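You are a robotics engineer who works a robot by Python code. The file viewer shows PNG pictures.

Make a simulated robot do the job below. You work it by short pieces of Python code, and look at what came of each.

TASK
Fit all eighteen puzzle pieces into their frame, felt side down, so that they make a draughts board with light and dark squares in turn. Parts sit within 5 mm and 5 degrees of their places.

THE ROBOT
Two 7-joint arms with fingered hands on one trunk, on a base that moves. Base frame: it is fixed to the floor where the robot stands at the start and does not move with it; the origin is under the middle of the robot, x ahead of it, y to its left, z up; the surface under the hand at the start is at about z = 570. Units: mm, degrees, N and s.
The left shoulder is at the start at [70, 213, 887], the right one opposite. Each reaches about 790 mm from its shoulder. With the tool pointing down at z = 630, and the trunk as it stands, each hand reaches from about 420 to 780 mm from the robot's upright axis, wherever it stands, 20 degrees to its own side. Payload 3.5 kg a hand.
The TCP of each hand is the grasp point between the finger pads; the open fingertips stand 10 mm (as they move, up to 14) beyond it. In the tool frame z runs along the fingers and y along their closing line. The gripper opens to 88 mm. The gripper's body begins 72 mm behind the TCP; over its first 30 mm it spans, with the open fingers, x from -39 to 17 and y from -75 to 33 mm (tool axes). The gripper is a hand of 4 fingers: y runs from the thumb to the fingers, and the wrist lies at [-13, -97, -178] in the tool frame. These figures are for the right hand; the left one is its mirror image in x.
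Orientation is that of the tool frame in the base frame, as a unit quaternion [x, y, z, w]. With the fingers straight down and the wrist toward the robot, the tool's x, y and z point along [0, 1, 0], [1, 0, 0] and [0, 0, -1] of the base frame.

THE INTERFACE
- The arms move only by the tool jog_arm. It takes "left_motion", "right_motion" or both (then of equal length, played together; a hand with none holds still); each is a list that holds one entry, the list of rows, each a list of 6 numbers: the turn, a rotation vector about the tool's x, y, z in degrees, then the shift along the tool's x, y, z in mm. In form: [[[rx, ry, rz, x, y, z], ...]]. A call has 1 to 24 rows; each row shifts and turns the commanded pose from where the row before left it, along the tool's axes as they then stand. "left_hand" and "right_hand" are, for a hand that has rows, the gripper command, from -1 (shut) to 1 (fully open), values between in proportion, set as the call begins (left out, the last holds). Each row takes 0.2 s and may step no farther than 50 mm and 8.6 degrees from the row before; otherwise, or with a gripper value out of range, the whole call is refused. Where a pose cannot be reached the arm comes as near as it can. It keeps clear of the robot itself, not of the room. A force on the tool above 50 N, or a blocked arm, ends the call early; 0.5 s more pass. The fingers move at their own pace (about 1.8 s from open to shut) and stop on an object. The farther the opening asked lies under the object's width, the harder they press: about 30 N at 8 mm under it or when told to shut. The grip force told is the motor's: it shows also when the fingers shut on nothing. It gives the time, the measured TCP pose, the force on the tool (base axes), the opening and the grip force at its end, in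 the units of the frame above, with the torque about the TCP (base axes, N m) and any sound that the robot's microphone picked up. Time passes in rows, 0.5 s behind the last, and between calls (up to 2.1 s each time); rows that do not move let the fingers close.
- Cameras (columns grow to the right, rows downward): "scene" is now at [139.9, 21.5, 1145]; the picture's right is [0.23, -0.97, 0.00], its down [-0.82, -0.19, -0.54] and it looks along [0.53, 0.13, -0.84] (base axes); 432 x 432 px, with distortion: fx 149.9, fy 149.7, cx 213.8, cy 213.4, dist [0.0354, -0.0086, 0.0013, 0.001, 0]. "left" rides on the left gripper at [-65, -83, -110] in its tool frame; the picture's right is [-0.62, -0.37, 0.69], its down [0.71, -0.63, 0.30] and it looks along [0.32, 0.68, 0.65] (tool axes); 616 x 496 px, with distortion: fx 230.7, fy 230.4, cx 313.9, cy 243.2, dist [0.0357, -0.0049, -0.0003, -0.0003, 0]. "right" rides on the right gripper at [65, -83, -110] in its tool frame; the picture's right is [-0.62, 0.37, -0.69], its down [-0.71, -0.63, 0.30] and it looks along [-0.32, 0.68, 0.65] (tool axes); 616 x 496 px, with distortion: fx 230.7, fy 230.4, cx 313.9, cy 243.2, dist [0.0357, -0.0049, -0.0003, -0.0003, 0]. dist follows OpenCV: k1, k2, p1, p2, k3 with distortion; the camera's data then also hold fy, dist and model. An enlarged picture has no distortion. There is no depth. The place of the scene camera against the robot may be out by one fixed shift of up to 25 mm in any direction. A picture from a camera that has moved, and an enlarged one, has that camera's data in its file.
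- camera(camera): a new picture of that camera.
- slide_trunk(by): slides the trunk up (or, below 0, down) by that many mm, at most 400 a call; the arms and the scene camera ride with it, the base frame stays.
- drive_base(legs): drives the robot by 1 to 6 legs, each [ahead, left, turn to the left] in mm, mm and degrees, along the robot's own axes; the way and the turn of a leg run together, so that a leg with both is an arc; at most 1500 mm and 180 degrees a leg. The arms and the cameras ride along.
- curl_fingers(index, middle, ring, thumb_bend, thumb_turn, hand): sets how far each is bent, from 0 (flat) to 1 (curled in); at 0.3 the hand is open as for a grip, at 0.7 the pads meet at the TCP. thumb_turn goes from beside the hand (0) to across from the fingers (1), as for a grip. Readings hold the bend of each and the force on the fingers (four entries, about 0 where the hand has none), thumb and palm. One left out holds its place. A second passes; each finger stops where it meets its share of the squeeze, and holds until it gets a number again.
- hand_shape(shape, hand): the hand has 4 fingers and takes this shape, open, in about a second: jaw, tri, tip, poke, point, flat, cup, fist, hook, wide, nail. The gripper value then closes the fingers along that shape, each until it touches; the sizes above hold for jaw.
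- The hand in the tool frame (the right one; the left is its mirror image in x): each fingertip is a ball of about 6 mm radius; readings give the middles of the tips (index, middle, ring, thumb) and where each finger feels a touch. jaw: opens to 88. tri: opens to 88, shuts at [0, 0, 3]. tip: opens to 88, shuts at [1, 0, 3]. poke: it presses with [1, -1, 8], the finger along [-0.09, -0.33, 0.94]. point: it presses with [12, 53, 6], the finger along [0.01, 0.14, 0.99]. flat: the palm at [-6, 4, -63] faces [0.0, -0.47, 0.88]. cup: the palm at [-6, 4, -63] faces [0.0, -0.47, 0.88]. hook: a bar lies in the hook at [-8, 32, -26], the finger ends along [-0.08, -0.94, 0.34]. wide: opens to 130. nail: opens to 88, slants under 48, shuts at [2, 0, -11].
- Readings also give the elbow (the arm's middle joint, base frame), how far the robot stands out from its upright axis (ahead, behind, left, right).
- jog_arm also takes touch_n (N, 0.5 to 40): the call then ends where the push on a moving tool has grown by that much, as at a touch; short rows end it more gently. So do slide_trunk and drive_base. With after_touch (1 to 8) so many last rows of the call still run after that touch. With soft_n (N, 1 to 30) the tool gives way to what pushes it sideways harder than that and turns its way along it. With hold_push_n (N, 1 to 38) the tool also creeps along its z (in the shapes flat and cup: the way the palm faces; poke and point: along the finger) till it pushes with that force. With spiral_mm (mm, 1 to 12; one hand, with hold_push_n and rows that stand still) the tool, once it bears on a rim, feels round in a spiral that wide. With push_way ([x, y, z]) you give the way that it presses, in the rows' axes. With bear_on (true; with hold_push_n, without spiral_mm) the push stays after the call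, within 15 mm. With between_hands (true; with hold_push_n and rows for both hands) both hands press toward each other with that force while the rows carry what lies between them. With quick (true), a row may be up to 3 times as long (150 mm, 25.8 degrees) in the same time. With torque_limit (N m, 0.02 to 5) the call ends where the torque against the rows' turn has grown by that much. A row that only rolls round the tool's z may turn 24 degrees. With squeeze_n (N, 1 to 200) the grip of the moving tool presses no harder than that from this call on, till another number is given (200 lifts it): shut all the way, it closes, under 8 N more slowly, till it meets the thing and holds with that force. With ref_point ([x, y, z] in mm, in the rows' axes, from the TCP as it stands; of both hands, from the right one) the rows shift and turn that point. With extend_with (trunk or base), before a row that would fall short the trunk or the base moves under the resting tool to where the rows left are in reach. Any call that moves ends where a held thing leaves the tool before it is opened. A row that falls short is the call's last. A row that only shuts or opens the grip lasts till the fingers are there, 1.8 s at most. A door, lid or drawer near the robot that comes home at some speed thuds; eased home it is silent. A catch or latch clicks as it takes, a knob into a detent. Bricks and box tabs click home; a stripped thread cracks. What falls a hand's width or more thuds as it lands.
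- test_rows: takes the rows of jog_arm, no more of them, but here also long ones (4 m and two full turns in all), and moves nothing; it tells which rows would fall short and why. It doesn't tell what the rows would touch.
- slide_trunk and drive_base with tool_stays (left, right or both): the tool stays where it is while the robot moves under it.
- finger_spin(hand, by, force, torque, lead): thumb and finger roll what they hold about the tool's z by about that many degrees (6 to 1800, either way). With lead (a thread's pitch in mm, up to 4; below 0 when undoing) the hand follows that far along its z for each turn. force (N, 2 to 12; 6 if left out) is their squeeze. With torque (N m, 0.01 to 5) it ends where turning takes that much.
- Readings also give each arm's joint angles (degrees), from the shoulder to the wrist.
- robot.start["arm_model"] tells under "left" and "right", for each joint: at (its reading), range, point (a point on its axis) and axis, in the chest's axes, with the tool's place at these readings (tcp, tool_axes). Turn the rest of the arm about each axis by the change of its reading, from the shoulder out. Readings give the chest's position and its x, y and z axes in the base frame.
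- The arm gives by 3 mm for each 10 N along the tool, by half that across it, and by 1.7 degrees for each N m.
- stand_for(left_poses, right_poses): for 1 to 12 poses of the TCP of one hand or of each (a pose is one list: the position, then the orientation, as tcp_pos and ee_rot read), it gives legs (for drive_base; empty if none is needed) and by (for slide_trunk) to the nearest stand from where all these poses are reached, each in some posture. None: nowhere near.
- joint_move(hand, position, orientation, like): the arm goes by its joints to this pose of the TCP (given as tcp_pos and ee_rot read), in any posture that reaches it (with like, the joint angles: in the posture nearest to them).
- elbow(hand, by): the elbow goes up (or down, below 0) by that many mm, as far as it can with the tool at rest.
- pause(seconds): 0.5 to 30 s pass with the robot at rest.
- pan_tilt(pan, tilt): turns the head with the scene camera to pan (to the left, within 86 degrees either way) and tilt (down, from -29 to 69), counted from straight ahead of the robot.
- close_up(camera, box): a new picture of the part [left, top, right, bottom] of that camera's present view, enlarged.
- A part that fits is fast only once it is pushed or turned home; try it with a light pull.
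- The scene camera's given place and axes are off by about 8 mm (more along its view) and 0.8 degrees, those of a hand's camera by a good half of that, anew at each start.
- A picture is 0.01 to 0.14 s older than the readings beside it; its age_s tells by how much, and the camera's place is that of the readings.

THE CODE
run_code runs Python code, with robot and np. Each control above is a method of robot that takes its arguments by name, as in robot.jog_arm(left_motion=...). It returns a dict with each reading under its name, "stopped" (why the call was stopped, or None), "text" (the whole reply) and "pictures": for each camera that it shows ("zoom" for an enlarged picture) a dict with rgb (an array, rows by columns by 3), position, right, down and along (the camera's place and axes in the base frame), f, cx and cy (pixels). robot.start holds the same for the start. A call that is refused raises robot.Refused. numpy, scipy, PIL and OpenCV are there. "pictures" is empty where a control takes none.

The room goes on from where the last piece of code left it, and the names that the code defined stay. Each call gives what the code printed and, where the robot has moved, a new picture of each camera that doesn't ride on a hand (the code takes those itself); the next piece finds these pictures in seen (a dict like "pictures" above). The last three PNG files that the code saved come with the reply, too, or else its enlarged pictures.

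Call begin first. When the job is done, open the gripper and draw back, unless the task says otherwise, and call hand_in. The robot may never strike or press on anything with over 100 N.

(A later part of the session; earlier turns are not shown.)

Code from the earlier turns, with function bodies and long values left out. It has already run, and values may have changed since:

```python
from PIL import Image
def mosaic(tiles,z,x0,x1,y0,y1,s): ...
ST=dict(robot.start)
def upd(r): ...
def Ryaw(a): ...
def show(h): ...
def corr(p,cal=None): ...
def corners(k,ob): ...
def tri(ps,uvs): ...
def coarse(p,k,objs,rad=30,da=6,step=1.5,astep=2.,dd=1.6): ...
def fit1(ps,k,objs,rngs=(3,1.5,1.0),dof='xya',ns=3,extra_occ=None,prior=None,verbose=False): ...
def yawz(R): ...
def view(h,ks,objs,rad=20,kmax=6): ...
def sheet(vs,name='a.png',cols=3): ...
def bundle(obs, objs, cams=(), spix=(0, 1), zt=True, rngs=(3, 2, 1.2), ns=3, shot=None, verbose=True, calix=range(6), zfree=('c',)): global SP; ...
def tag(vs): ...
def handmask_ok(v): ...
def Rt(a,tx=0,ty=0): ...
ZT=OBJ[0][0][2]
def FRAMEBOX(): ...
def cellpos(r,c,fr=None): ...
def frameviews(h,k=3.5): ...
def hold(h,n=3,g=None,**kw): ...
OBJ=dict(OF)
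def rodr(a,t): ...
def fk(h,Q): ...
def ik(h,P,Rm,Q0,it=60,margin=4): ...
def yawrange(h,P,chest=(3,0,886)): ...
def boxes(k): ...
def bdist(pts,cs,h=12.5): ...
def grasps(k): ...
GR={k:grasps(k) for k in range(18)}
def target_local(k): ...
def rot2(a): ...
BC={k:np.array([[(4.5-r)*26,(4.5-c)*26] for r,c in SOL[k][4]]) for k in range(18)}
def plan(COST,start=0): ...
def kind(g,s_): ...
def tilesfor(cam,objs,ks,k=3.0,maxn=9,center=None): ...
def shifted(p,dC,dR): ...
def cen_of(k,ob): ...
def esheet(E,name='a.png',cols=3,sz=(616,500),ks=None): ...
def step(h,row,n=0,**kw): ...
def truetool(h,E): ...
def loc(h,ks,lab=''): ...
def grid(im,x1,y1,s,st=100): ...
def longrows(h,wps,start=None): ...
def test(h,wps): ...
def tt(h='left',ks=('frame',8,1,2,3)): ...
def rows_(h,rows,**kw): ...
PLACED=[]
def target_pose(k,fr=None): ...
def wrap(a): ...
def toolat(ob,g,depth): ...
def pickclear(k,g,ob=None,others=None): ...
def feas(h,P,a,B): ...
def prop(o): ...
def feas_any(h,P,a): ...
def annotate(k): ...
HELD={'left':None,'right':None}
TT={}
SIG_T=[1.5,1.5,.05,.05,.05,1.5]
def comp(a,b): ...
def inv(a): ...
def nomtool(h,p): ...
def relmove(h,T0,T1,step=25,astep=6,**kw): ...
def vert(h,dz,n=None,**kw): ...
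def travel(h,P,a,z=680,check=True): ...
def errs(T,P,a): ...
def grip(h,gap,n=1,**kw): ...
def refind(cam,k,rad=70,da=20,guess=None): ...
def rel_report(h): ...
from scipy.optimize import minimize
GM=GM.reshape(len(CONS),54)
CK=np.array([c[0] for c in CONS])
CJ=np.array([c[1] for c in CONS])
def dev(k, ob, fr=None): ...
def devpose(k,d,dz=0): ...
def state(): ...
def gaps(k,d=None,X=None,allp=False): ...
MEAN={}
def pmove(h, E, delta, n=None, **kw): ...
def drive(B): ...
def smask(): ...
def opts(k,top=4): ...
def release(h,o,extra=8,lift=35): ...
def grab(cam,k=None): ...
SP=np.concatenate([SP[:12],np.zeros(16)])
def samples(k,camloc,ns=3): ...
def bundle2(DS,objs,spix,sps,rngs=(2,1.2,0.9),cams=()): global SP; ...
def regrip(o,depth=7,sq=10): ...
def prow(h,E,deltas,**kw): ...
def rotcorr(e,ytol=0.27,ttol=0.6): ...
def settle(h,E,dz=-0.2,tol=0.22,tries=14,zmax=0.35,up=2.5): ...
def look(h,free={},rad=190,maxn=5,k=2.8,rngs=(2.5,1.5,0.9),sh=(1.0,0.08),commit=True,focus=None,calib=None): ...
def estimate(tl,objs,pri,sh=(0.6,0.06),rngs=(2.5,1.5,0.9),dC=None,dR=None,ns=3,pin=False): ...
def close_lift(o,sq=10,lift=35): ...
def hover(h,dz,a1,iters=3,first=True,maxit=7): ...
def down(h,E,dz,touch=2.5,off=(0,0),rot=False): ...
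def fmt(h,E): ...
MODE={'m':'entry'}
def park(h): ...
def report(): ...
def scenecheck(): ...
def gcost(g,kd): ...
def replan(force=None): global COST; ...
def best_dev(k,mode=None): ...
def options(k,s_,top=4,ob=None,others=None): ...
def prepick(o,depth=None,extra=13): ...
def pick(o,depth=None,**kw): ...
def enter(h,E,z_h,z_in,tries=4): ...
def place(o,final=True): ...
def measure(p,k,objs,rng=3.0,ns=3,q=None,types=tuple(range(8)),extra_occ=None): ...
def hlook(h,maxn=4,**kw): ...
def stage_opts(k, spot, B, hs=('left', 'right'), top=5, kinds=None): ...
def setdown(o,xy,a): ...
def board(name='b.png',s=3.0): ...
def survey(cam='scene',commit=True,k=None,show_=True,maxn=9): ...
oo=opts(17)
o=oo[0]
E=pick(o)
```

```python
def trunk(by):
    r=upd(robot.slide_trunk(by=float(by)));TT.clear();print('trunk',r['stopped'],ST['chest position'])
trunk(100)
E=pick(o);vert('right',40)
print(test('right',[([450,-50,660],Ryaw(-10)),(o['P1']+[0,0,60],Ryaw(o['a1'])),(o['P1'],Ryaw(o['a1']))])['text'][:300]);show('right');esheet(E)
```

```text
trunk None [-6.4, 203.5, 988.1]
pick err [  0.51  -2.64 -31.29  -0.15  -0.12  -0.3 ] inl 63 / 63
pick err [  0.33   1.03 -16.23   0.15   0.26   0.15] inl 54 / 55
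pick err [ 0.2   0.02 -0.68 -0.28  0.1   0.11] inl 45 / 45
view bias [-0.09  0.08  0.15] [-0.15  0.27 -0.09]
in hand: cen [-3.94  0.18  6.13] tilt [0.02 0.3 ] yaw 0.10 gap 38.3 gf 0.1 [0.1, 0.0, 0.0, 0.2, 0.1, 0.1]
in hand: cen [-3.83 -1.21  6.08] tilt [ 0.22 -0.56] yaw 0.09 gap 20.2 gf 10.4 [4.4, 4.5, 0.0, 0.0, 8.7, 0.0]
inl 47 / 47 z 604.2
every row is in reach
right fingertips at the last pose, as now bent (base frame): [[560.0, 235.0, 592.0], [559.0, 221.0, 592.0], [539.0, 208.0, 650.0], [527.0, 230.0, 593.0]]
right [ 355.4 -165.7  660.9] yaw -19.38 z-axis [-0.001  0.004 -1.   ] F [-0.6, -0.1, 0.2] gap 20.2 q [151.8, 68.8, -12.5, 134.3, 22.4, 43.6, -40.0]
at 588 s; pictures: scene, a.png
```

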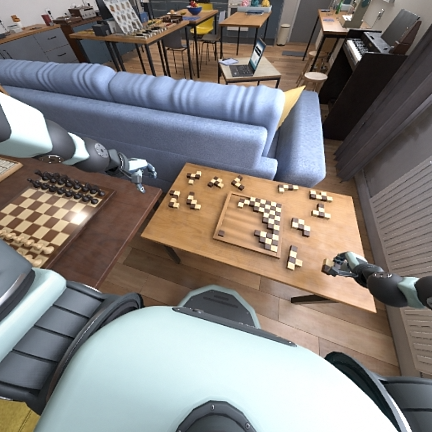

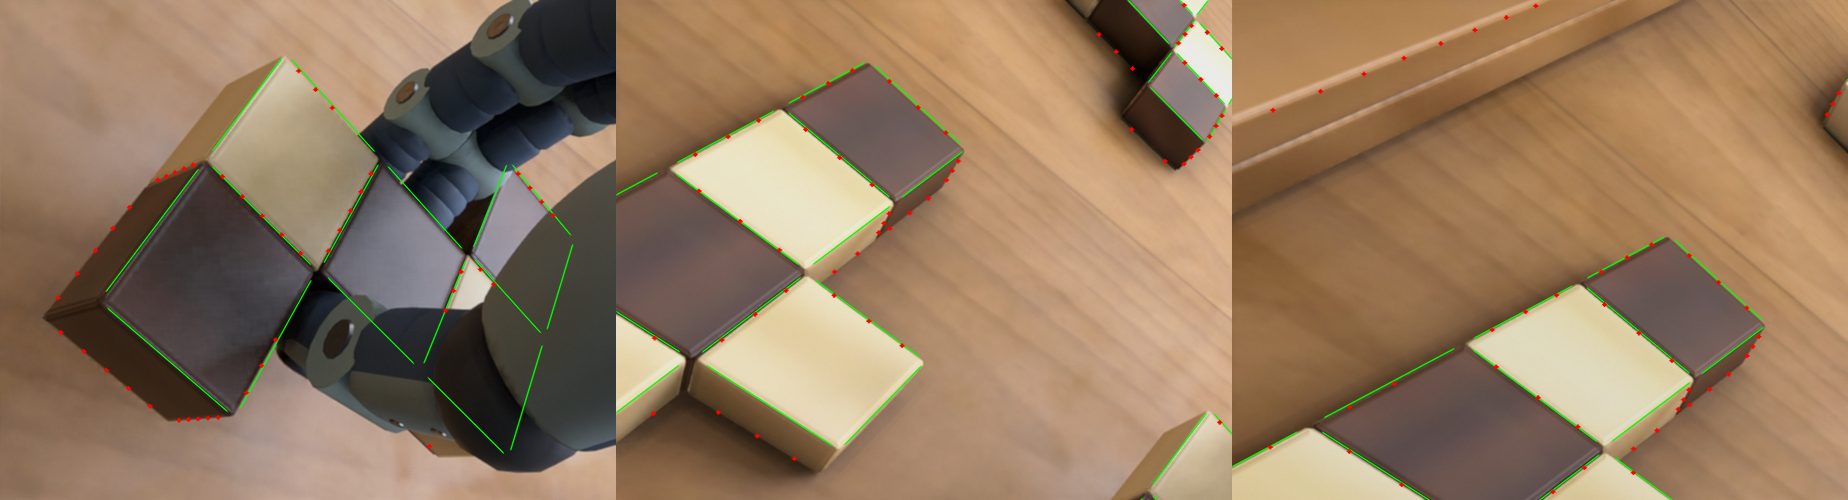

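```python
def outlook(freek=()):
    global PLACED
    sv=list(PLACED);X=state();fr=np.array([j not in PLACED or j in freek for j in range(18)]);ix=np.repeat(fr,3)
    rows=(GM[:,ix]!=0).any(1);A=GM[rows][:,ix];b=1+GM[rows][:,~ix]@X.ravel()[~ix];ck,cj=CK[rows],CJ[rows]
    done=np.array(PLACED+[-1,-2]);off=np.where(np.isin(ck,done)&np.isin(cj,done),0.6,0)
    def f(x):
        e=np.exp(np.minimum(-(b+off+A@x)/0.25,30));return np.log(e.sum())+0.003*x@x,-(A.T@e)/0.25/e.sum()+0.006*x
    X[fr]=minimize(f,np.zeros(ix.sum()),jac=True,method='L-BFGS-B',options=dict(gtol=1e-9,ftol=1e-14)).x.reshape(-1,3)
    for k in range(18):
        if fr[k]:print('  ',k,X[k].round(2),gaps(k,X=X,allp=True))
print(state()[PLACED].round(2),PLACED);outlook();print();outlook([10])
```

```text
[[ 0.7   0.99  0.05]
 [-0.14  0.36 -0.5 ]
 [ 0.83  0.58  0.03]
 [-0.77  0.32  0.13]
 [ 0.93  0.48 -0.4 ]
 [ 0.27 -0.3   0.  ]
 [-0.37 -0.1  -0.18]] [10, 3, 11, 13, 9, 8, 15]
   0 [0.17 0.16 0.13] {1: 1.0, 5: 0.92, 6: 0.79, 12: 0.92, 14: 0.9, 15: 1.22}
   1 [0.04 0.01 0.03] {0: 1.0, 12: 0.98, 14: 0.97, -1: 1.0, -2: 0.98}
   2 [0.26 0.67 0.12] {4: 0.66, 10: 0.59, -2: 0.64}
   4 [0.09 0.27 0.12] {2: 0.66, 17: 0.9, -2: 0.61}
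   5 [0.26 0.36 0.25] {0: 0.92, 6: 0.85, 10: 1.34, 11: 0.9, 14: 0.93, 17: 0.87}
   6 [0.24 0.35 0.01] {0: 0.79, 5: 0.85, 7: 0.85, 11: 1.58, 15: 1.46}
   7 [0.1  0.45 0.01] {3: 0.65, 6: 0.85, 8: 0.83, 9: 0.62, 15: 1.39}
   12 [0.09 0.02 0.05] {0: 0.92, 1: 0.98, 16: 0.95, -2: 1.07}
   14 [0.1  0.07 0.12] {0: 0.9, 1: 0.97, 5: 0.93, 17: 0.91, -2: 0.9}
   16 [-0.06 -0.01 -0.15] {12: 0.95, 15: 0.82, -2: 0.81}
   17 [0.17 0.16 0.23] {4: 0.9, 5: 0.87, 10: 1.36, 14: 0.91, -2: 0.79}

   0 [0.05 0.13 0.11] {1: 0.95, 5: 0.97, 6: 0.84, 12: 0.93, 14: 0.92, 15: 1.21}
   1 [-0.01  0.01  0.02] {0: 0.95, 12: 0.99, 14: 0.98, -1: 0.97, -2: 0.98}
   2 [0.03 0.08 0.01] {4: 0.95, 10: 0.94, -2: 0.96}
   4 [ 0.    0.05 -0.01] {2: 0.95, 17: 0.89, -2: 0.95}
   5 [0.05 0.25 0.12] {0: 0.97, 6: 0.87, 10: 0.77, 11: 0.73, 14: 0.93, 17: 0.87}
   6 [0.09 0.31 0.04] {0: 0.84, 5: 0.87, 7: 0.87, 11: 1.73, 15: 1.32}
   7 [0.05 0.42 0.06] {3: 0.66, 6: 0.87, 8: 0.8, 9: 0.62, 15: 1.34}
   10 [ 0.09  0.12 -0.01] {2: 0.94, 5: 0.77, 11: 0.51, 17: 1.02, -2: 0.91}
   12 [0.02 0.02 0.04] {0: 0.93, 1: 0.99, 16: 0.96, -2: 1.0}
   14 [-0.01  0.06  0.07] {0: 0.92, 1: 0.98, 5: 0.93, 17: 0.96, -2: 0.92}
   16 [-0.08 -0.01 -0.13] {12: 0.96, 15: 0.82, -2: 0.81}
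   17 [0.01 0.11 0.09] {4: 0.89, 5: 0.87, 10: 1.02, 14: 0.96, -2: 0.88}
at 588 s; pictures: none, as the robot has not moved
```

```python
travel('right',[450,-50,660],-10,z=660)
E=place(o);E2=release('right',o);esheet(E)
```

```text
hover dev [-0.96  2.74 28.08  0.81 -0.03  0.24] gaps {10: 2.48, -2: -1.79} inl 127 F [-0.6, 0.4, 0.2] | tool [-0.   0.  -4.2] hand [-0.  -0.8 -0. ]
 hover dev [ 0.09 -0.46 21.22  0.34 -0.22  0.3 ] gaps {10: 1.39, -2: 1.4} inl 95 F [-0.7, 0.6, -1.3] | tool [ 0.1 -0.6 -4.1] hand [-0.1 -0.9 -0.1]
 hover dev [-0.66 -0.69 20.24  0.47 -0.25  0.23] gaps {10: 2.19, -2: 1.64} inl 93 F [0.8, -0.8, 0.2] | tool [ 0.  -0.6 -4.1] hand [-0.2 -1.  -0.2]
 hover dev [ 0.06  0.26 19.98  0.46 -0.28  0.22] gaps {10: 1.48, -2: 0.7} inl 97 F [-0.1, 0.5, -0.4] | tool [ 0.  -0.6 -4.1] hand [-0.2 -1.  -0.2]
goal [-0.14  0.12  0.11] mean [-0.07  0.17 20.32] gaps at goal {10: 1.76, -2: 0.86}
to 14.0: dev [ 0.12  0.1  12.85  0.45 -0.28  0.2 ] gaps {10: 1.43, -2: 0.86} inl 105 F [-0.5, 0.8, -0.4] | tool [ 0.  -0.5 -4.1] hand [-0.2 -1.  -0.2]
to 11.5: dev [ 0.18  0.06 11.    0.42 -0.31  0.17] gaps {10: 1.39, -2: 0.91} inl 97 F [-1.1, -0.1, -0.9] | tool [ 0.  -0.6 -4.1] hand [-0.3 -1.  -0.2]
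to 5.5: dev [-0.25 -0.43  5.65  0.44 -0.23  0.18] gaps {10: 1.82, -2: 1.39} inl 136 F [-0.5, 0.4, 0.4] | tool [-0.1 -0.5 -4.1] hand [-0.3 -1.  -0.2]
to 1.5: dev [ 0.82  0.59  2.04  0.41 -0.32  0.12] gaps {10: 0.78, -2: 0.38} inl 124 F [-0.2, -0.1, -0.4] | tool [ 0.  -0.6 -4.1] hand [-0.3 -1.  -0.3]
 try 0 dev [ 1.09 -0.25 -0.24 -0.2   0.49  1.29] gaps {10: -0.26, -2: 0.98} inl 162 F [-0.4, 0.2, 0.4] | tool [ 0.  -0.5 -4.1] hand [ 0.6 -0.3  0.9]
 try 1 dev [-0.06 -0.39 -0.36 -0.26  0.43  0.23] gaps {10: 1.59, -2: 1.35} inl 137 F [-0.5, 0.1, 0.8] | tool [-0.  -0.7 -5.4] hand [ 0.4 -0.4  1.2]
 try 2 dev [ 0.47 -0.22 -0.1  -0.36  0.64  0.29] gaps {10: 1.03, -2: 1.16} inl 132 F [-0.4, -0.6, 0.6] | tool [-0.1 -0.7 -5.4] hand [ 0.6 -0.3  1.2]
 try 3 dev [ 0.38  0.3  -0.25 -0.13  0.23  0.02] gaps {10: 1.28, -2: 0.69} inl 107 F [-0.4, -0.1, 0.1] | tool [ 0.3 -0.6 -5.4] hand [ 0.6 -0.5  0.9]
accepted
free fit [-0.09  0.23 -0.49 -0.01 -0.04  0.06] flat fit [-0.26  0.38 -0.16  0.04  0.01  0.06] inl 106 / 107 sd [0.14 0.08 0.06]
gaps {10: 1.91, -2: 0.61}
at 607 s; pictures: scene, a.png
```

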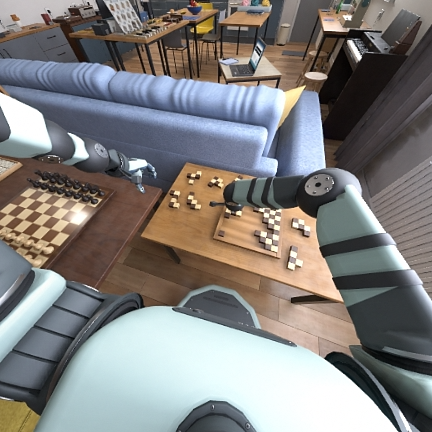

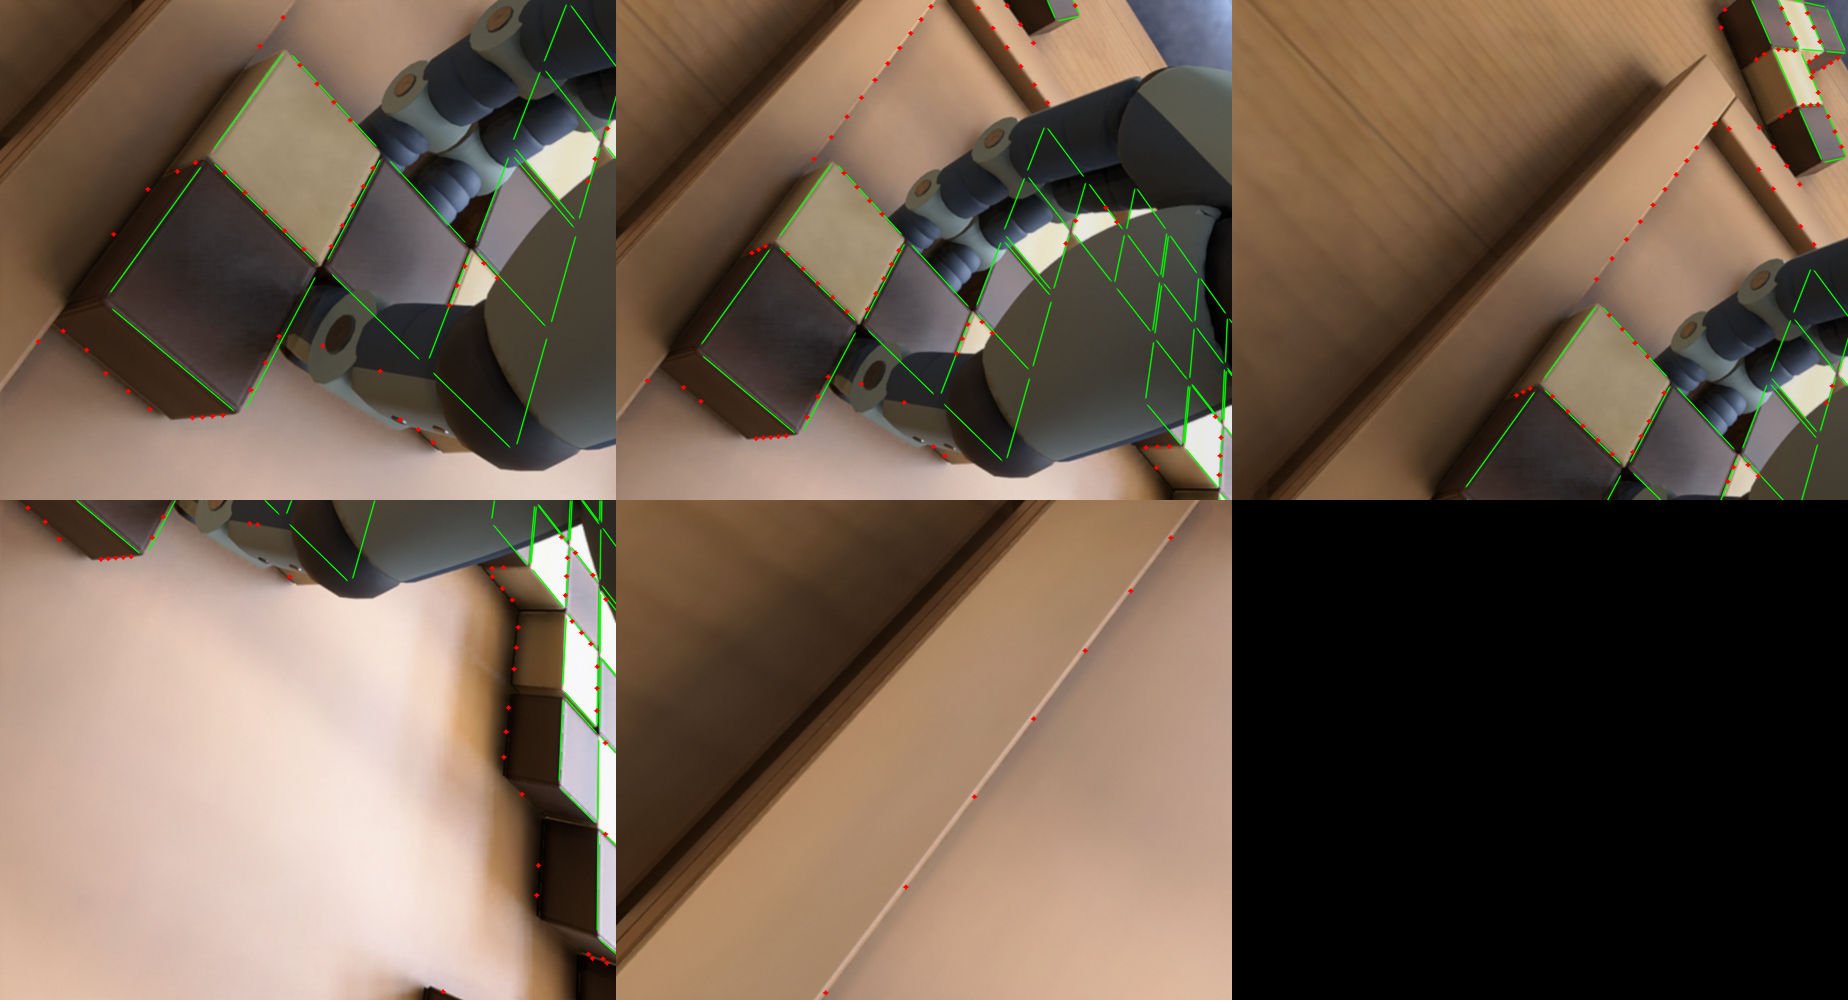

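```python
park('right');trunk(-100);drive((100,170));E=survey()
oo=opts(4);o=oo[0]
E=pick(o)
E=place(o);esheet(E)
```

```text
trunk None [-7.7, 202.6, 887.8]
drive None [100.0, 167.1, -0.1] [99.5, 168.8, 888.1]
scene dC [-0.56  1.19 -1.01] frame inl 185 common [ 0.16 -0.13 -0.  ]
10:[ 0.76  1.08 -0.01](103)  3:[ 0.13  0.07 -0.24](57)  11:[0.8  0.57 0.06](74)  13:[-0.62  0.19  0.1 ](78)  9:[ 0.91  0.42 -0.56](83)  8:[ 0.65 -0.51  0.02](69)  15:[-0.42 -0.01 -0.37](94)  17:[-0.36  0.53 -0.11](62)  
   right rim cost 0.35 w 25 m 12.0 off -0 -5 yaw 7->85 cl 93 both [(110, 100), (110, 200)]
   right rim cost 0.36 w 25 m 14.0 off 2 -5 yaw 7->85 cl 93 both [(110, 100), (110, 200)]
   right rim cost 0.69 w 25 m 27.0 off 15 -5 yaw 7->85 cl 93 both [(110, 100), (110, 200)]
   right rim cost 1.55 w 25 m 22.2 off 28 -5 yaw 7->85 cl 86 both [(110, 100), (110, 200)]
pick err [  0.06  -0.53 -31.52  -0.19   0.09   0.27] inl 89 / 89
pick err [ -0.51  -0.23 -16.68   0.36   0.09  -0.25] inl 76 / 76
pick err [ 2.1   1.    0.38 -0.12 -0.02 -0.28] inl 72 / 72
  err [ 0.05 -0.42 -0.49 -0.16  0.03 -0.2 ]
  err [-0.05 -0.39 -0.06 -0.15  0.02 -0.19]
view bias [-0.01 -0.    0.02] [-0.03  0.06 -0.01]
in hand: cen [-0.56 -5.34  9.18] tilt [0.07 0.1 ] yaw -0.21 gap 36.2 gf 0.1 [0.0, 0.0, 0.0, 0.0, 0.0, 0.0]
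in hand: cen [-0.57 -6.92  8.73] tilt [0.61 1.09] yaw 0.50 gap 18.2 gf 9.5 [5.0, 4.4, 0.0, 0.1, 9.6, 0.0]
inl 76 / 78 z 603.6
 hover dev [ 4.    2.11 28.32 -0.69 -0.86 -1.02] gaps {17: 3.1, -2: -3.3} inl 194 F [0.2, -0.3, -0.3] | tool [-0.1 -0.1 83.9] hand [0.6 1.  0.5]
 hover dev [-0.77  1.01 20.4   0.51 -0.47 -2.23] gaps {17: -0.93, -2: -1.7} inl 178 F [1.3, 0.7, -0.8] | tool [-0.4  0.8 85. ] hand [ 0.3  1.  -1.8]
 hover dev [ 1.43  0.73 20.75 -0.08  0.33  1.66] gaps {17: 0.19, -2: -1.43} inl 183 F [0.3, 0.1, 0.0] | tool [-0.6  0.7 86.8] hand [0.8 0.3 0.3]
 hover dev [ 0.38  0.67 20.9  -0.16  0.4   0.13] gaps {17: 1.28, -2: 0.2} inl 165 F [0.3, -0.1, -0.6] | tool [-0.7  0.6 85.2] hand [0.7 0.3 0.4]
 hover dev [-0.11  0.03 21.29 -0.2   0.41 -0.35] gaps {17: 0.74, -2: 0.71} inl 197 F [1.1, 0.0, -0.1] | tool [-0.7  0.6 84.7] hand [0.8 0.3 0.4]
goal [ 0.54  0.38 -0.2 ] mean [ 0.31  0.26 20.78] gaps at goal {17: 1.25, -2: 0.4}
to 14.0: dev [ 0.61  0.06 14.34 -0.19  0.52 -0.34] gaps {17: 0.93, -2: 0.29} inl 158 F [0.7, 0.6, -1.9] | tool [-0.8  0.6 84.7] hand [0.7 0.3 0.4]
to 11.5: dev [-0.53 -0.   10.99 -0.12  0.39 -0.36] gaps {17: 0.28, -2: 0.73} inl 173 F [0.1, -0.3, -0.2] | tool [-0.7  0.6 84.7] hand [0.7 0.4 0.4]
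to 5.5: dev [ 0.12 -0.84  5.99 -0.16  0.52 -0.35] gaps {17: 0.09, -2: 0.78} inl 156 F [-0.2, 0.0, -0.5] | tool [-0.7  0.6 84.8] hand [0.7 0.3 0.4]
 try 0 dev [ 0.11  0.39  2.1  -0.19  0.52  0.18] gaps {17: 0.96, -2: 0.42} inl 110 F [0.1, -0.1, -0.7] | tool [-0.8  0.6 85.3] hand [0.7 0.3 0.4]
accepted
at 639 s; pictures: scene, a.png
```

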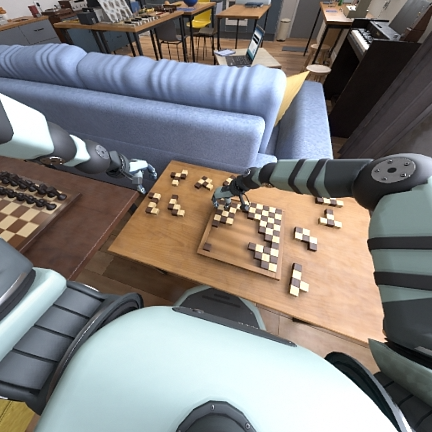

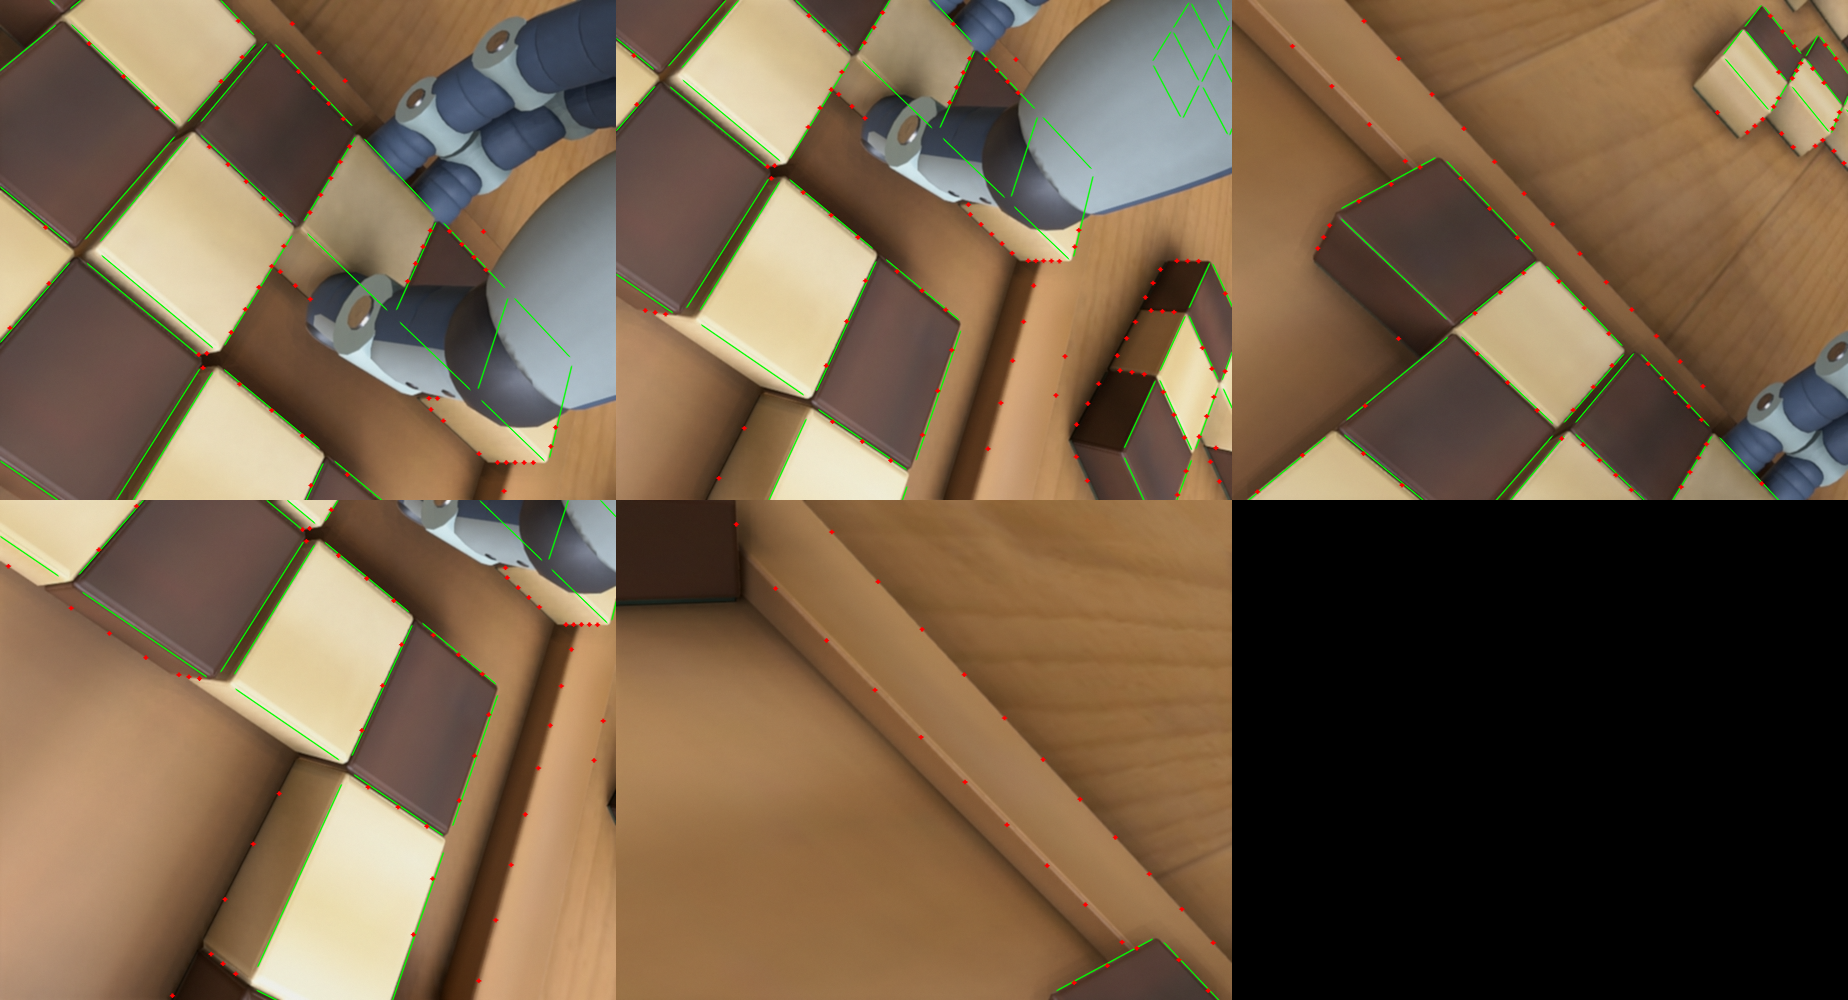

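```python
E=release('right',o);park('right');E=survey()
s_=smask()&~(1<<10)
g=min([g for g in GR[10] if kind(g,s_)=='full' and (g['ang']+target_local(10)[1])%360==0],key=lambda g:g['cost']);print(g['w'],g['m'],g['off'])
o=dict(g=g,h='left',kind='full',a0=-4.5,a1=-4.5)
def regrip(o,depth=6.5,sq=10):
    h,k=o['h'],o['g']['k'];o=dict(o,a0=o['a1'])
    E=prepick(o,depth=depth,extra=10)
    E=look(h,free={k:SIG_T},rngs=(2,1.3,.9),maxn=4,rad=190,calib=k);PLACED.remove(k)
    HELD[h]=(k,comp(inv(TT[h]),OBJ[k]));hold(h,4,-1,squeeze_n=sq)
    vert(h,1.5);E=hlook(h,rngs=(4,2.5,1.4,.9));print(fmt(h,E));MEAN[h]=E['dev'].copy();return E
MODE['m']='final'
E=regrip(o);print(best_dev(10)[0]);E=settle('left',E,tol=0.25,tries=10);E2=release('left',o);esheet(E)
```

```text
free fit [ 0.    0.83 -0.16  0.07 -0.07 -0.01] flat fit [-0.07  0.74 -0.02  0.   -0.01  0.03] inl 125 / 125 sd [0.09 0.08 0.05]
gaps {17: 0.82, -2: 0.23}
scene dC [-0.66  1.21 -1.13] frame inl 181 common [ 0.12 -0.11  0.  ]
10:[0.81 1.   0.11](104)  3:[ 0.22  0.07 -0.39](50)  11:[0.84 0.54 0.05](77)  13:[-0.56  0.17  0.12](79)  9:[ 0.94  0.41 -0.56](83)  8:[ 0.7  -0.54  0.01](61)  15:[-0.38 -0.03 -0.39](92)  17:[-0.33  0.37 -0.36](63)  4:[-0.37  0.81  0.19](41)  
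25 3.0 -4.0
pick err [  0.18   1.54 -32.94  -0.01  -0.2   -0.07] inl 82 / 83
pick err [ -0.3   -0.24 -15.66  -0.15   0.2   -0.03] inl 68 / 70
pick err [ 0.66 -0.77 -0.86 -0.19  0.18 -0.04] inl 60 / 61
view bias [ 0.07  0.07 -0.06] [ 0.43 -0.02  0.36]
   (piece 17 moved by [-0.49  0.08 -0.09])
dev [-1.11  0.64  0.32 -0.07  0.19  0.3 ] gaps {11: 1.11, 17: 0.46, -2: 1.92} inl 94 F [0.9, 0.1, 0.7] | tool [ 0.2  0.2 -4.5] hand [ 0.3  0.3 90.3]
[0.03  0.424 0.11 ]
 try 0 dev [ 0.34  0.43  0.17 -0.23  0.1   0.2 ] gaps {11: 0.99, 17: 2.05, -2: 0.52} inl 95 F [0.4, -0.1, 0.0] | tool [ 0.2 -0.2 -4.5] hand [ 0.3  0.1 90.2]
 try 1 dev [ 0.47  0.03  0.07 -0.08  0.07  0.22] gaps {11: 0.63, 17: 2.18, -2: 0.39} inl 92 F [-0.6, -0.3, 1.8] | tool [ 0.2 -0.2 -4.5] hand [ 0.3 -0.1 90.2]
 try 2 dev [-0.22 -0.68  0.23 -0.01 -0.01  0.16] gaps {11: -0.03, 17: 1.53, -2: 1.11} inl 109 F [-0.1, -0.7, -0.4] | tool [ 0.2 -0.2 -4.5] hand [ 0.2 -0.2 90.2]
 try 3 dev [ 0.63 -0.17  0.08  0.06 -0.04  0.21] gaps {11: 0.56, 17: 2.4, -2: 0.23} inl 95 F [-0.2, -0.6, 0.2] | tool [ 0.2 -0.2 -4.5] hand [ 0.2 -0.3 90.2]
 try 4 dev [ 0.45  0.21  0.19  0.06 -0.01  0.23] gaps {11: 0.97, 17: 2.24, -2: 0.4} inl 97 F [-0.9, 0.0, 0.2] | tool [ 0.2 -0.2 -4.5] hand [ 0.2 -0.2 90.2]
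 try 5 dev [ 0.45  0.68  0.54 -0.16 -0.    0.23] gaps {11: 1.48, 17: 2.27, -2: 0.4} inl 123 F [0.1, -0.1, 1.5] | tool [ 0.2 -0.2 -4.5] hand [ 0.2  0.  90.2]
 try 6 dev [-0.04  0.03  0.17 -0.09 -0.02  0.14] gaps {11: 0.85, 17: 1.81, -2: 0.95} inl 98 F [-0.4, 0.0, 0.8] | tool [ 0.3 -0.2 -4.5] hand [ 0.3 -0.1 90.1]
accepted
free fit [-0.08  0.13  0.13  0.67  0.01  0.41] flat fit [-0.05  0.16  0.08  0.1   0.03  0.07] inl 75 / 75 sd [0.11 0.11 0.1 ]
gaps {11: 1.0, 17: 1.85, -2: 1.0}
at 665 s; pictures: scene, a.png
```

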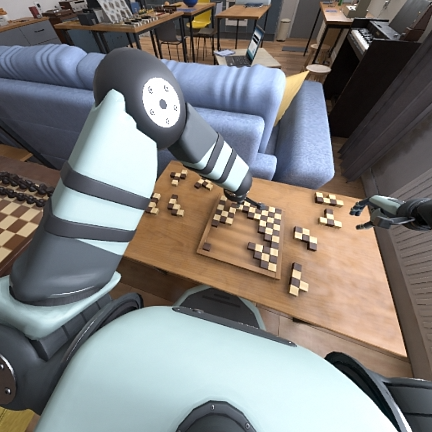

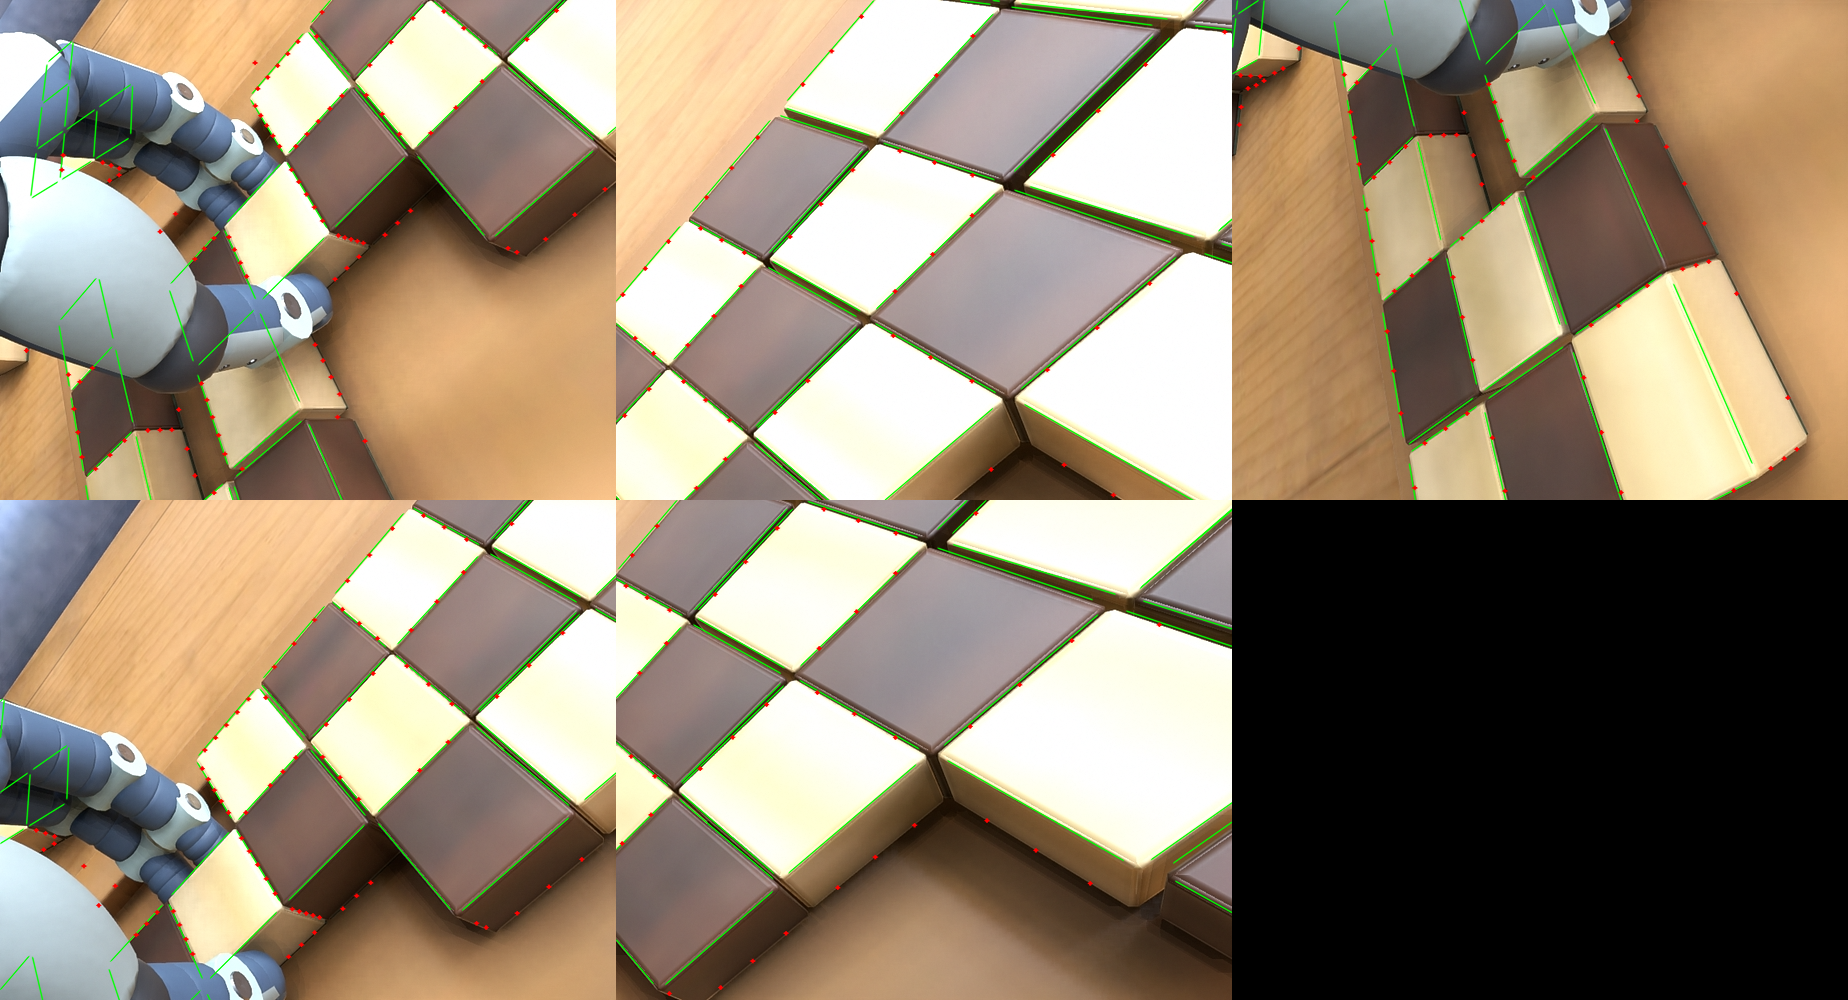

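```python
park('left');E=survey();outlook()
oo=opts(2);o=oo[0]
E=pick(o)
E=place(o);esheet(E)
```

```text
scene dC [-0.6   1.04 -1.09] frame inl 181 common [ 0.12 -0.08 -0.  ]
3:[ 0.15  0.03 -0.29](56)  11:[0.8  0.37 0.06](76)  13:[-0.59  0.14  0.13](80)  9:[ 0.92  0.38 -0.58](84)  8:[ 0.67 -0.53 -0.01](68)  15:[-0.4  -0.04 -0.38](96)  17:[-0.71  0.41 -0.45](60)  4:[-0.37  0.75  0.11](41)  10:[-0.08  0.3   0.03](102)  
   0 [-0.13  0.07  0.26] {1: 0.84, 5: 0.95, 6: 0.94, 12: 0.83, 14: 0.68, 15: 1.05}
   1 [-0.22  0.03  0.07] {0: 0.84, 12: 1.0, 14: 0.66, -1: 0.73, -2: 0.76}
   2 [-0.09  0.53  0.08] {4: 1.23, 10: 1.01, -2: 1.02}
   5 [-0.09  0.26  0.09] {0: 0.95, 6: 0.88, 10: 0.92, 11: 1.04, 14: 0.84, 17: 0.89}
   6 [0.06 0.25 0.18] {0: 0.94, 5: 0.88, 7: 0.88, 11: 1.68, 15: 1.16}
   7 [0.24 0.27 0.25] {3: 0.61, 6: 0.88, 8: 0.67, 9: 0.57, 15: 1.45}
   12 [-0.07  0.03  0.05] {0: 0.83, 1: 1.0, 16: 0.91, -2: 0.91}
   14 [-0.53  0.1  -0.09] {0: 0.68, 1: 0.66, 5: 0.84, 17: 0.57, -2: 0.84}
   16 [-0.07  0.05 -0.11] {12: 0.91, 15: 0.78, -2: 0.84}
   left drop cost 2.04 w 25 m 3.7 off 14 16 yaw -30->-95 cl 31 both [(110, 20), (110, 100), (110, 200)]
   left drop cost 2.19 w 25 m 6.7 off 17 16 yaw -30->-95 cl 30 both [(110, 20), (110, 100), (110, 200)]
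   left drop cost 3.91 w 25 m 9.2 off 30 16 yaw -30->-95 cl 24 both [(110, 20), (110, 100), (110, 200)]
   left drop cost 4.60 w 77 m 3.5 off -9 10 yaw 60->-5 cl 40 both [(110, 20)]
pick err [ -0.09   0.06 -32.71  -0.21   0.28  -0.37] inl 95 / 95
pick err [ -0.3   -0.6  -16.37   0.38  -0.16   0.19] inl 65 / 67
pick err [-0.35 -1.26 -1.36 -0.12  0.16  0.27] inl 51 / 51
  err [ 0.83  0.75 -0.6  -0.23  0.14  0.27]
  err [ 0.78 -0.27  0.84 -0.2   0.21  0.24]
  err [-1.13  0.11  0.19 -0.25  0.13  0.28]
  err [-0.23 -0.02  0.49 -0.24  0.15  0.27]
  err [ 0.37  0.63 -0.48 -0.22  0.12  0.29]
  err [-0.05  0.34  0.19 -0.28  0.17  0.24]
view bias [ 0.33  0.04 -0.23] [ 0.47 -0.03  0.12]
in hand: cen [14.7  15.32  8.98] tilt [0.05 0.13] yaw 0.28 gap 36.7 gf 0.1 [0.1, 0.0, 0.0, 0.0, 0.0, 0.0]
in hand: cen [14.39 14.34  8.87] tilt [-0.75  0.89] yaw -0.02 gap 19.6 gf 10.0 [4.2, 4.9, 0.0, 0.0, 9.1, 0.0]
inl 53 / 53 z 604.4
   (piece 17 moved by [ 0.22 -0.63  0.11])
   (piece 4 moved by [ 0.14 -0.58  0.09])
   (piece 10 moved by [-0.37 -0.4   0.34])
 hover dev [ 0.36 -1.38 29.4  -0.5   1.13  0.26] gaps {4: 1.44, 10: -0.38, -2: 0.42} inl 122 F [-0.1, 0.0, -1.4] | tool [  0.2   0.2 -94.1] hand [-0.7  1.3 -0.2]
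 hover dev [-0.25 -0.39 18.91  0.88  0.99 -0.7 ] gaps {4: 0.94, 10: 0.24, -2: 0.92} inl 118 F [-0.1, 0.5, -0.8] | tool [  0.7   0.4 -94.3] hand [ 0.4  1.7 -0.9]
   (piece 10 moved by [ 0.14 -0.16 -0.47])
 hover dev [ 0.38  0.   21.7   1.26  0.53  0.28] gaps {4: 1.14, 10: 1.01, -2: 0.39} inl 153 F [0.4, 0.3, -0.4] | tool [  1.6  -0.3 -93.5] hand [ 1.5  2.2 -0.8]
 hover dev [ 0.69  0.06 20.89  0.14  0.22 -0.15] gaps {4: 0.94, 10: 1.43, -2: 0.23} inl 155 F [0.0, -0.4, -0.5] | tool [  1.8  -1.7 -94.1] hand [ 1.7  2.2 -0.7]
goal [ 0.35 -0.14 -0.09] mean [ 0.46 -0.02 20.64] gaps at goal {4: 1.19, 10: 1.18, -2: 0.61}
to 14.0: dev [ 0.74  0.06 14.23  0.29  0.14  0.06] gaps {4: 1.1, 10: 1.23, -2: 0.21} inl 132 F [-0.5, 0.0, -0.3] | tool [  1.8  -1.7 -94. ] hand [ 1.8  2.1 -0.5]
 try 0 dev [-0.67  0.4  11.63 -0.65 -0.04  1.4 ] gaps {4: 0.05, 10: 0.35, -2: 0.49} inl 94 F [-0.6, -0.6, -0.1] | tool [  1.8  -1.6 -94.1] hand [0.9 1.9 0.9]
 try 1 dev [-0.3  -0.42 11.56 -0.05  0.16  0.57] gaps {4: 0.97, 10: 0.36, -2: 0.82} inl 130 F [0.8, 0.0, -0.3] | tool [  1.6  -1.1 -95.1] hand [1.  1.9 1.1]
 try 2 dev [-0.25  0.1  12.33 -0.08  0.45  0.01] gaps {4: 0.97, 10: 0.76, -2: 1.24} inl 115 F [0.8, -0.7, 0.3] | tool [  1.5  -1.1 -95.6] hand [0.9 2.1 1.1]
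 try 3 dev [-0.76  0.19 10.98  0.11  0.09 -0.04] gaps {4: 0.83, 10: 0.31, -2: 1.75} inl 112 F [-0.1, -0.2, -0.2] | tool [  1.5  -1.1 -95.6] hand [1.  1.7 1. ]
 try 4 dev [-0.46 -0.71 11.94  0.46 -1.21 -0.59] gaps {4: 1.21, 10: 0.46, -2: 1.18} inl 103 F [-0.1, 0.3, 0.5] | tool [  1.6  -1.1 -95.6] hand [1.4 0.5 0.4]
 try 5 dev [-0.41 -0.02 12.07  0.35 -0.15 -0.23] gaps {4: 0.97, 10: 0.84, -2: 1.3} inl 113 F [0.0, 0.1, -1.4] | tool [  0.7  -1.1 -95. ] hand [1.4 0.7 0.3]
accepted
at 697 s; pictures: scene, a.png
```

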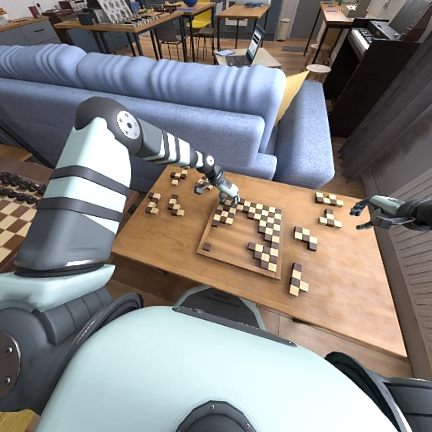

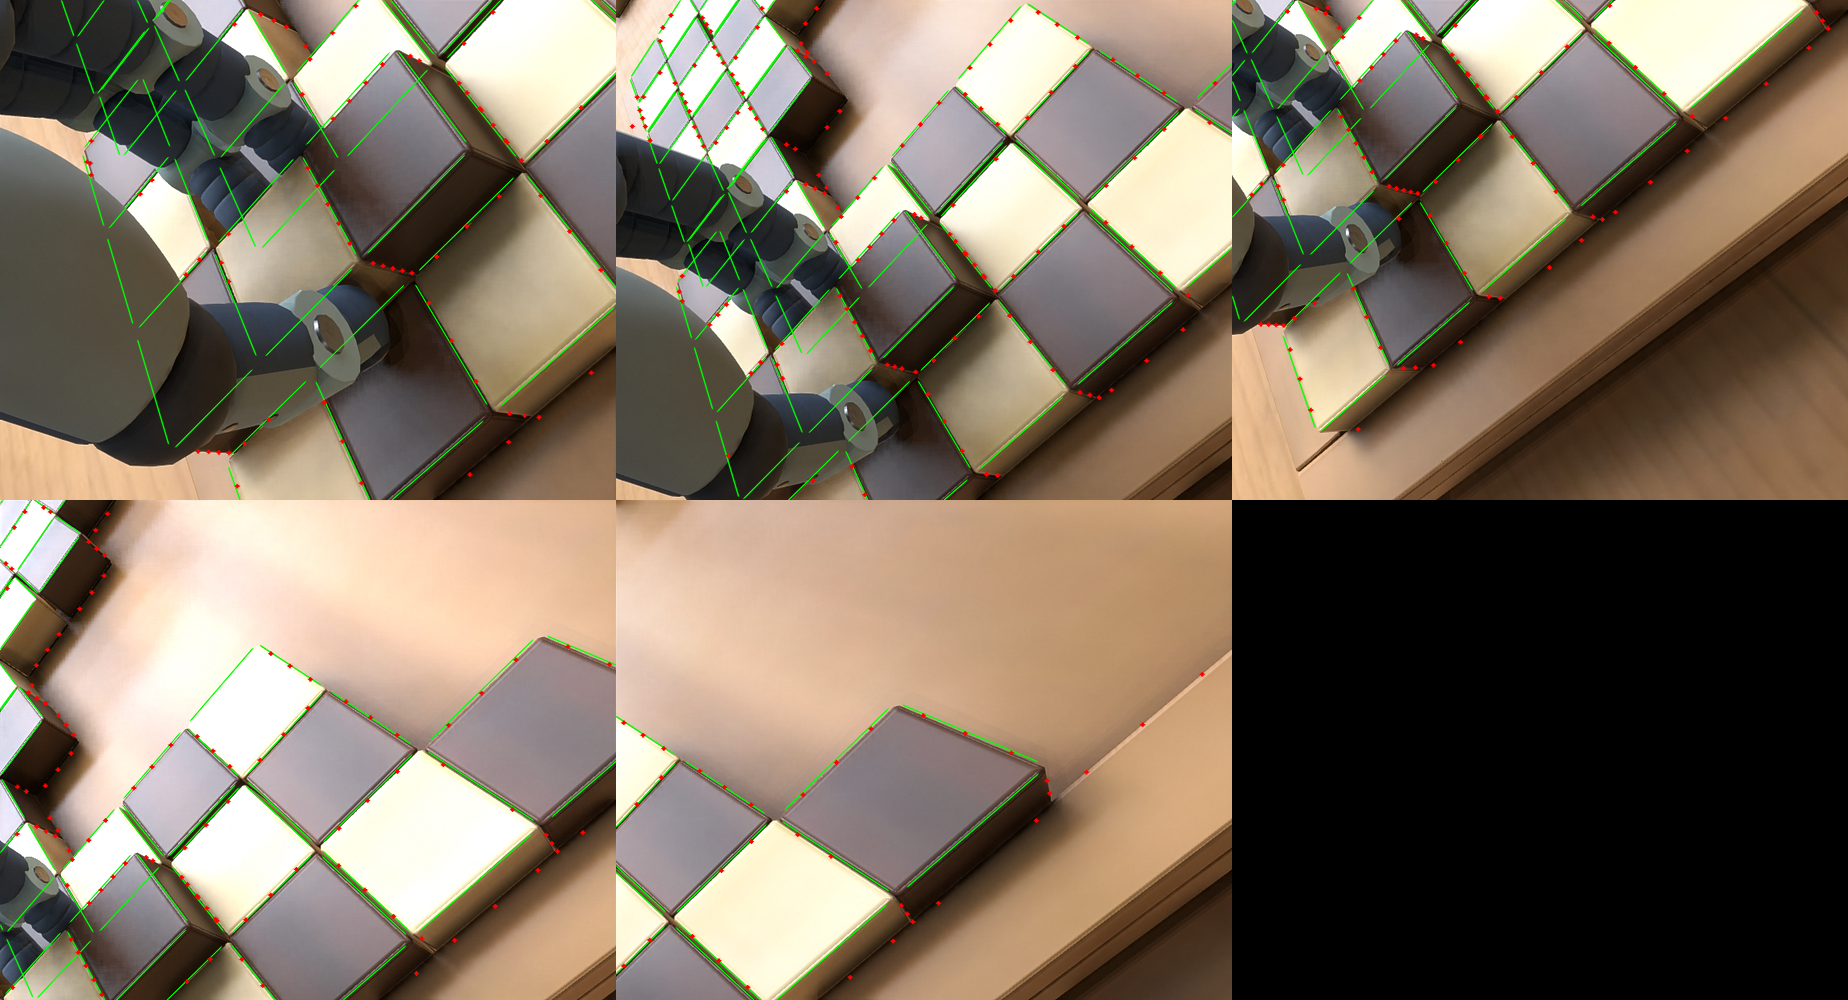

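```python
_measure0=measure if '_measure0' not in globals() else _measure0
def measure(p,k,objs,rng=3.0,ns=3,q=None,types=tuple(range(8)),extra_occ=None):
    m=_measure0(p,k,objs,rng,ns,q,types,extra_occ)
    if m is None:return m
    L=m['A']@SP;keep=np.ones(len(L),bool)
    if k=='frame':
        inner=abs(L[:,:2]).max(1)<134
        ks=PLACED+['c']+[v[0] for v in HELD.values() if v and v[0] in objs and abs(dev(v[0],objs[v[0]])[:2]).max()<10]
        B=np.concatenate([BC[j] for j in ks]);d=np.maximum(abs(L[:,None,:2]-B[None])-13,0).max(2).min(1)
        keep=~(inner&(d<4))
    elif k!='c' and ZT+8<objs[k][0][2]<ZT+16:
        keep=m['Y']!=2   # bottom edges on the frame's floor are blurred by shadow
    if not keep.any():return None
    return {a:(b[keep] if isinstance(b,np.ndarray) else b) for a,b in m.items()}
E=release('left',o);park('left');E=survey();board()
```

```text
free fit [-0.46 -0.09 -1.45  0.25 -0.72 -0.19] flat fit [-1.26  0.83 -0.09  0.03  0.02 -0.33] inl 52 / 52 sd [0.1  0.15 0.1 ]
gaps {4: 0.04, 10: -0.01, -2: 2.1}
scene dC [-0.05  1.24 -0.93] frame inl 175 common [0.05 0.31 0.  ]
3:[ 0.19 -0.27 -0.14](32)  11:[0.82 0.14 0.12](25)  13:[-0.53 -0.12  0.2 ](46)  9:[ 0.89  0.14 -0.46](43)  8:[ 0.78 -0.84 -0.01](59)  15:[-0.3  -0.36 -0.32](90)  17:[-0.74  0.03 -0.61](55)!  4:[-0.95  0.35  0.05](41)  10:[-1.3  -0.08  0.43](35)!  2:[-1.7   0.87 -0.2 ](31)!
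at 705 s; pictures: scene, b.png
```

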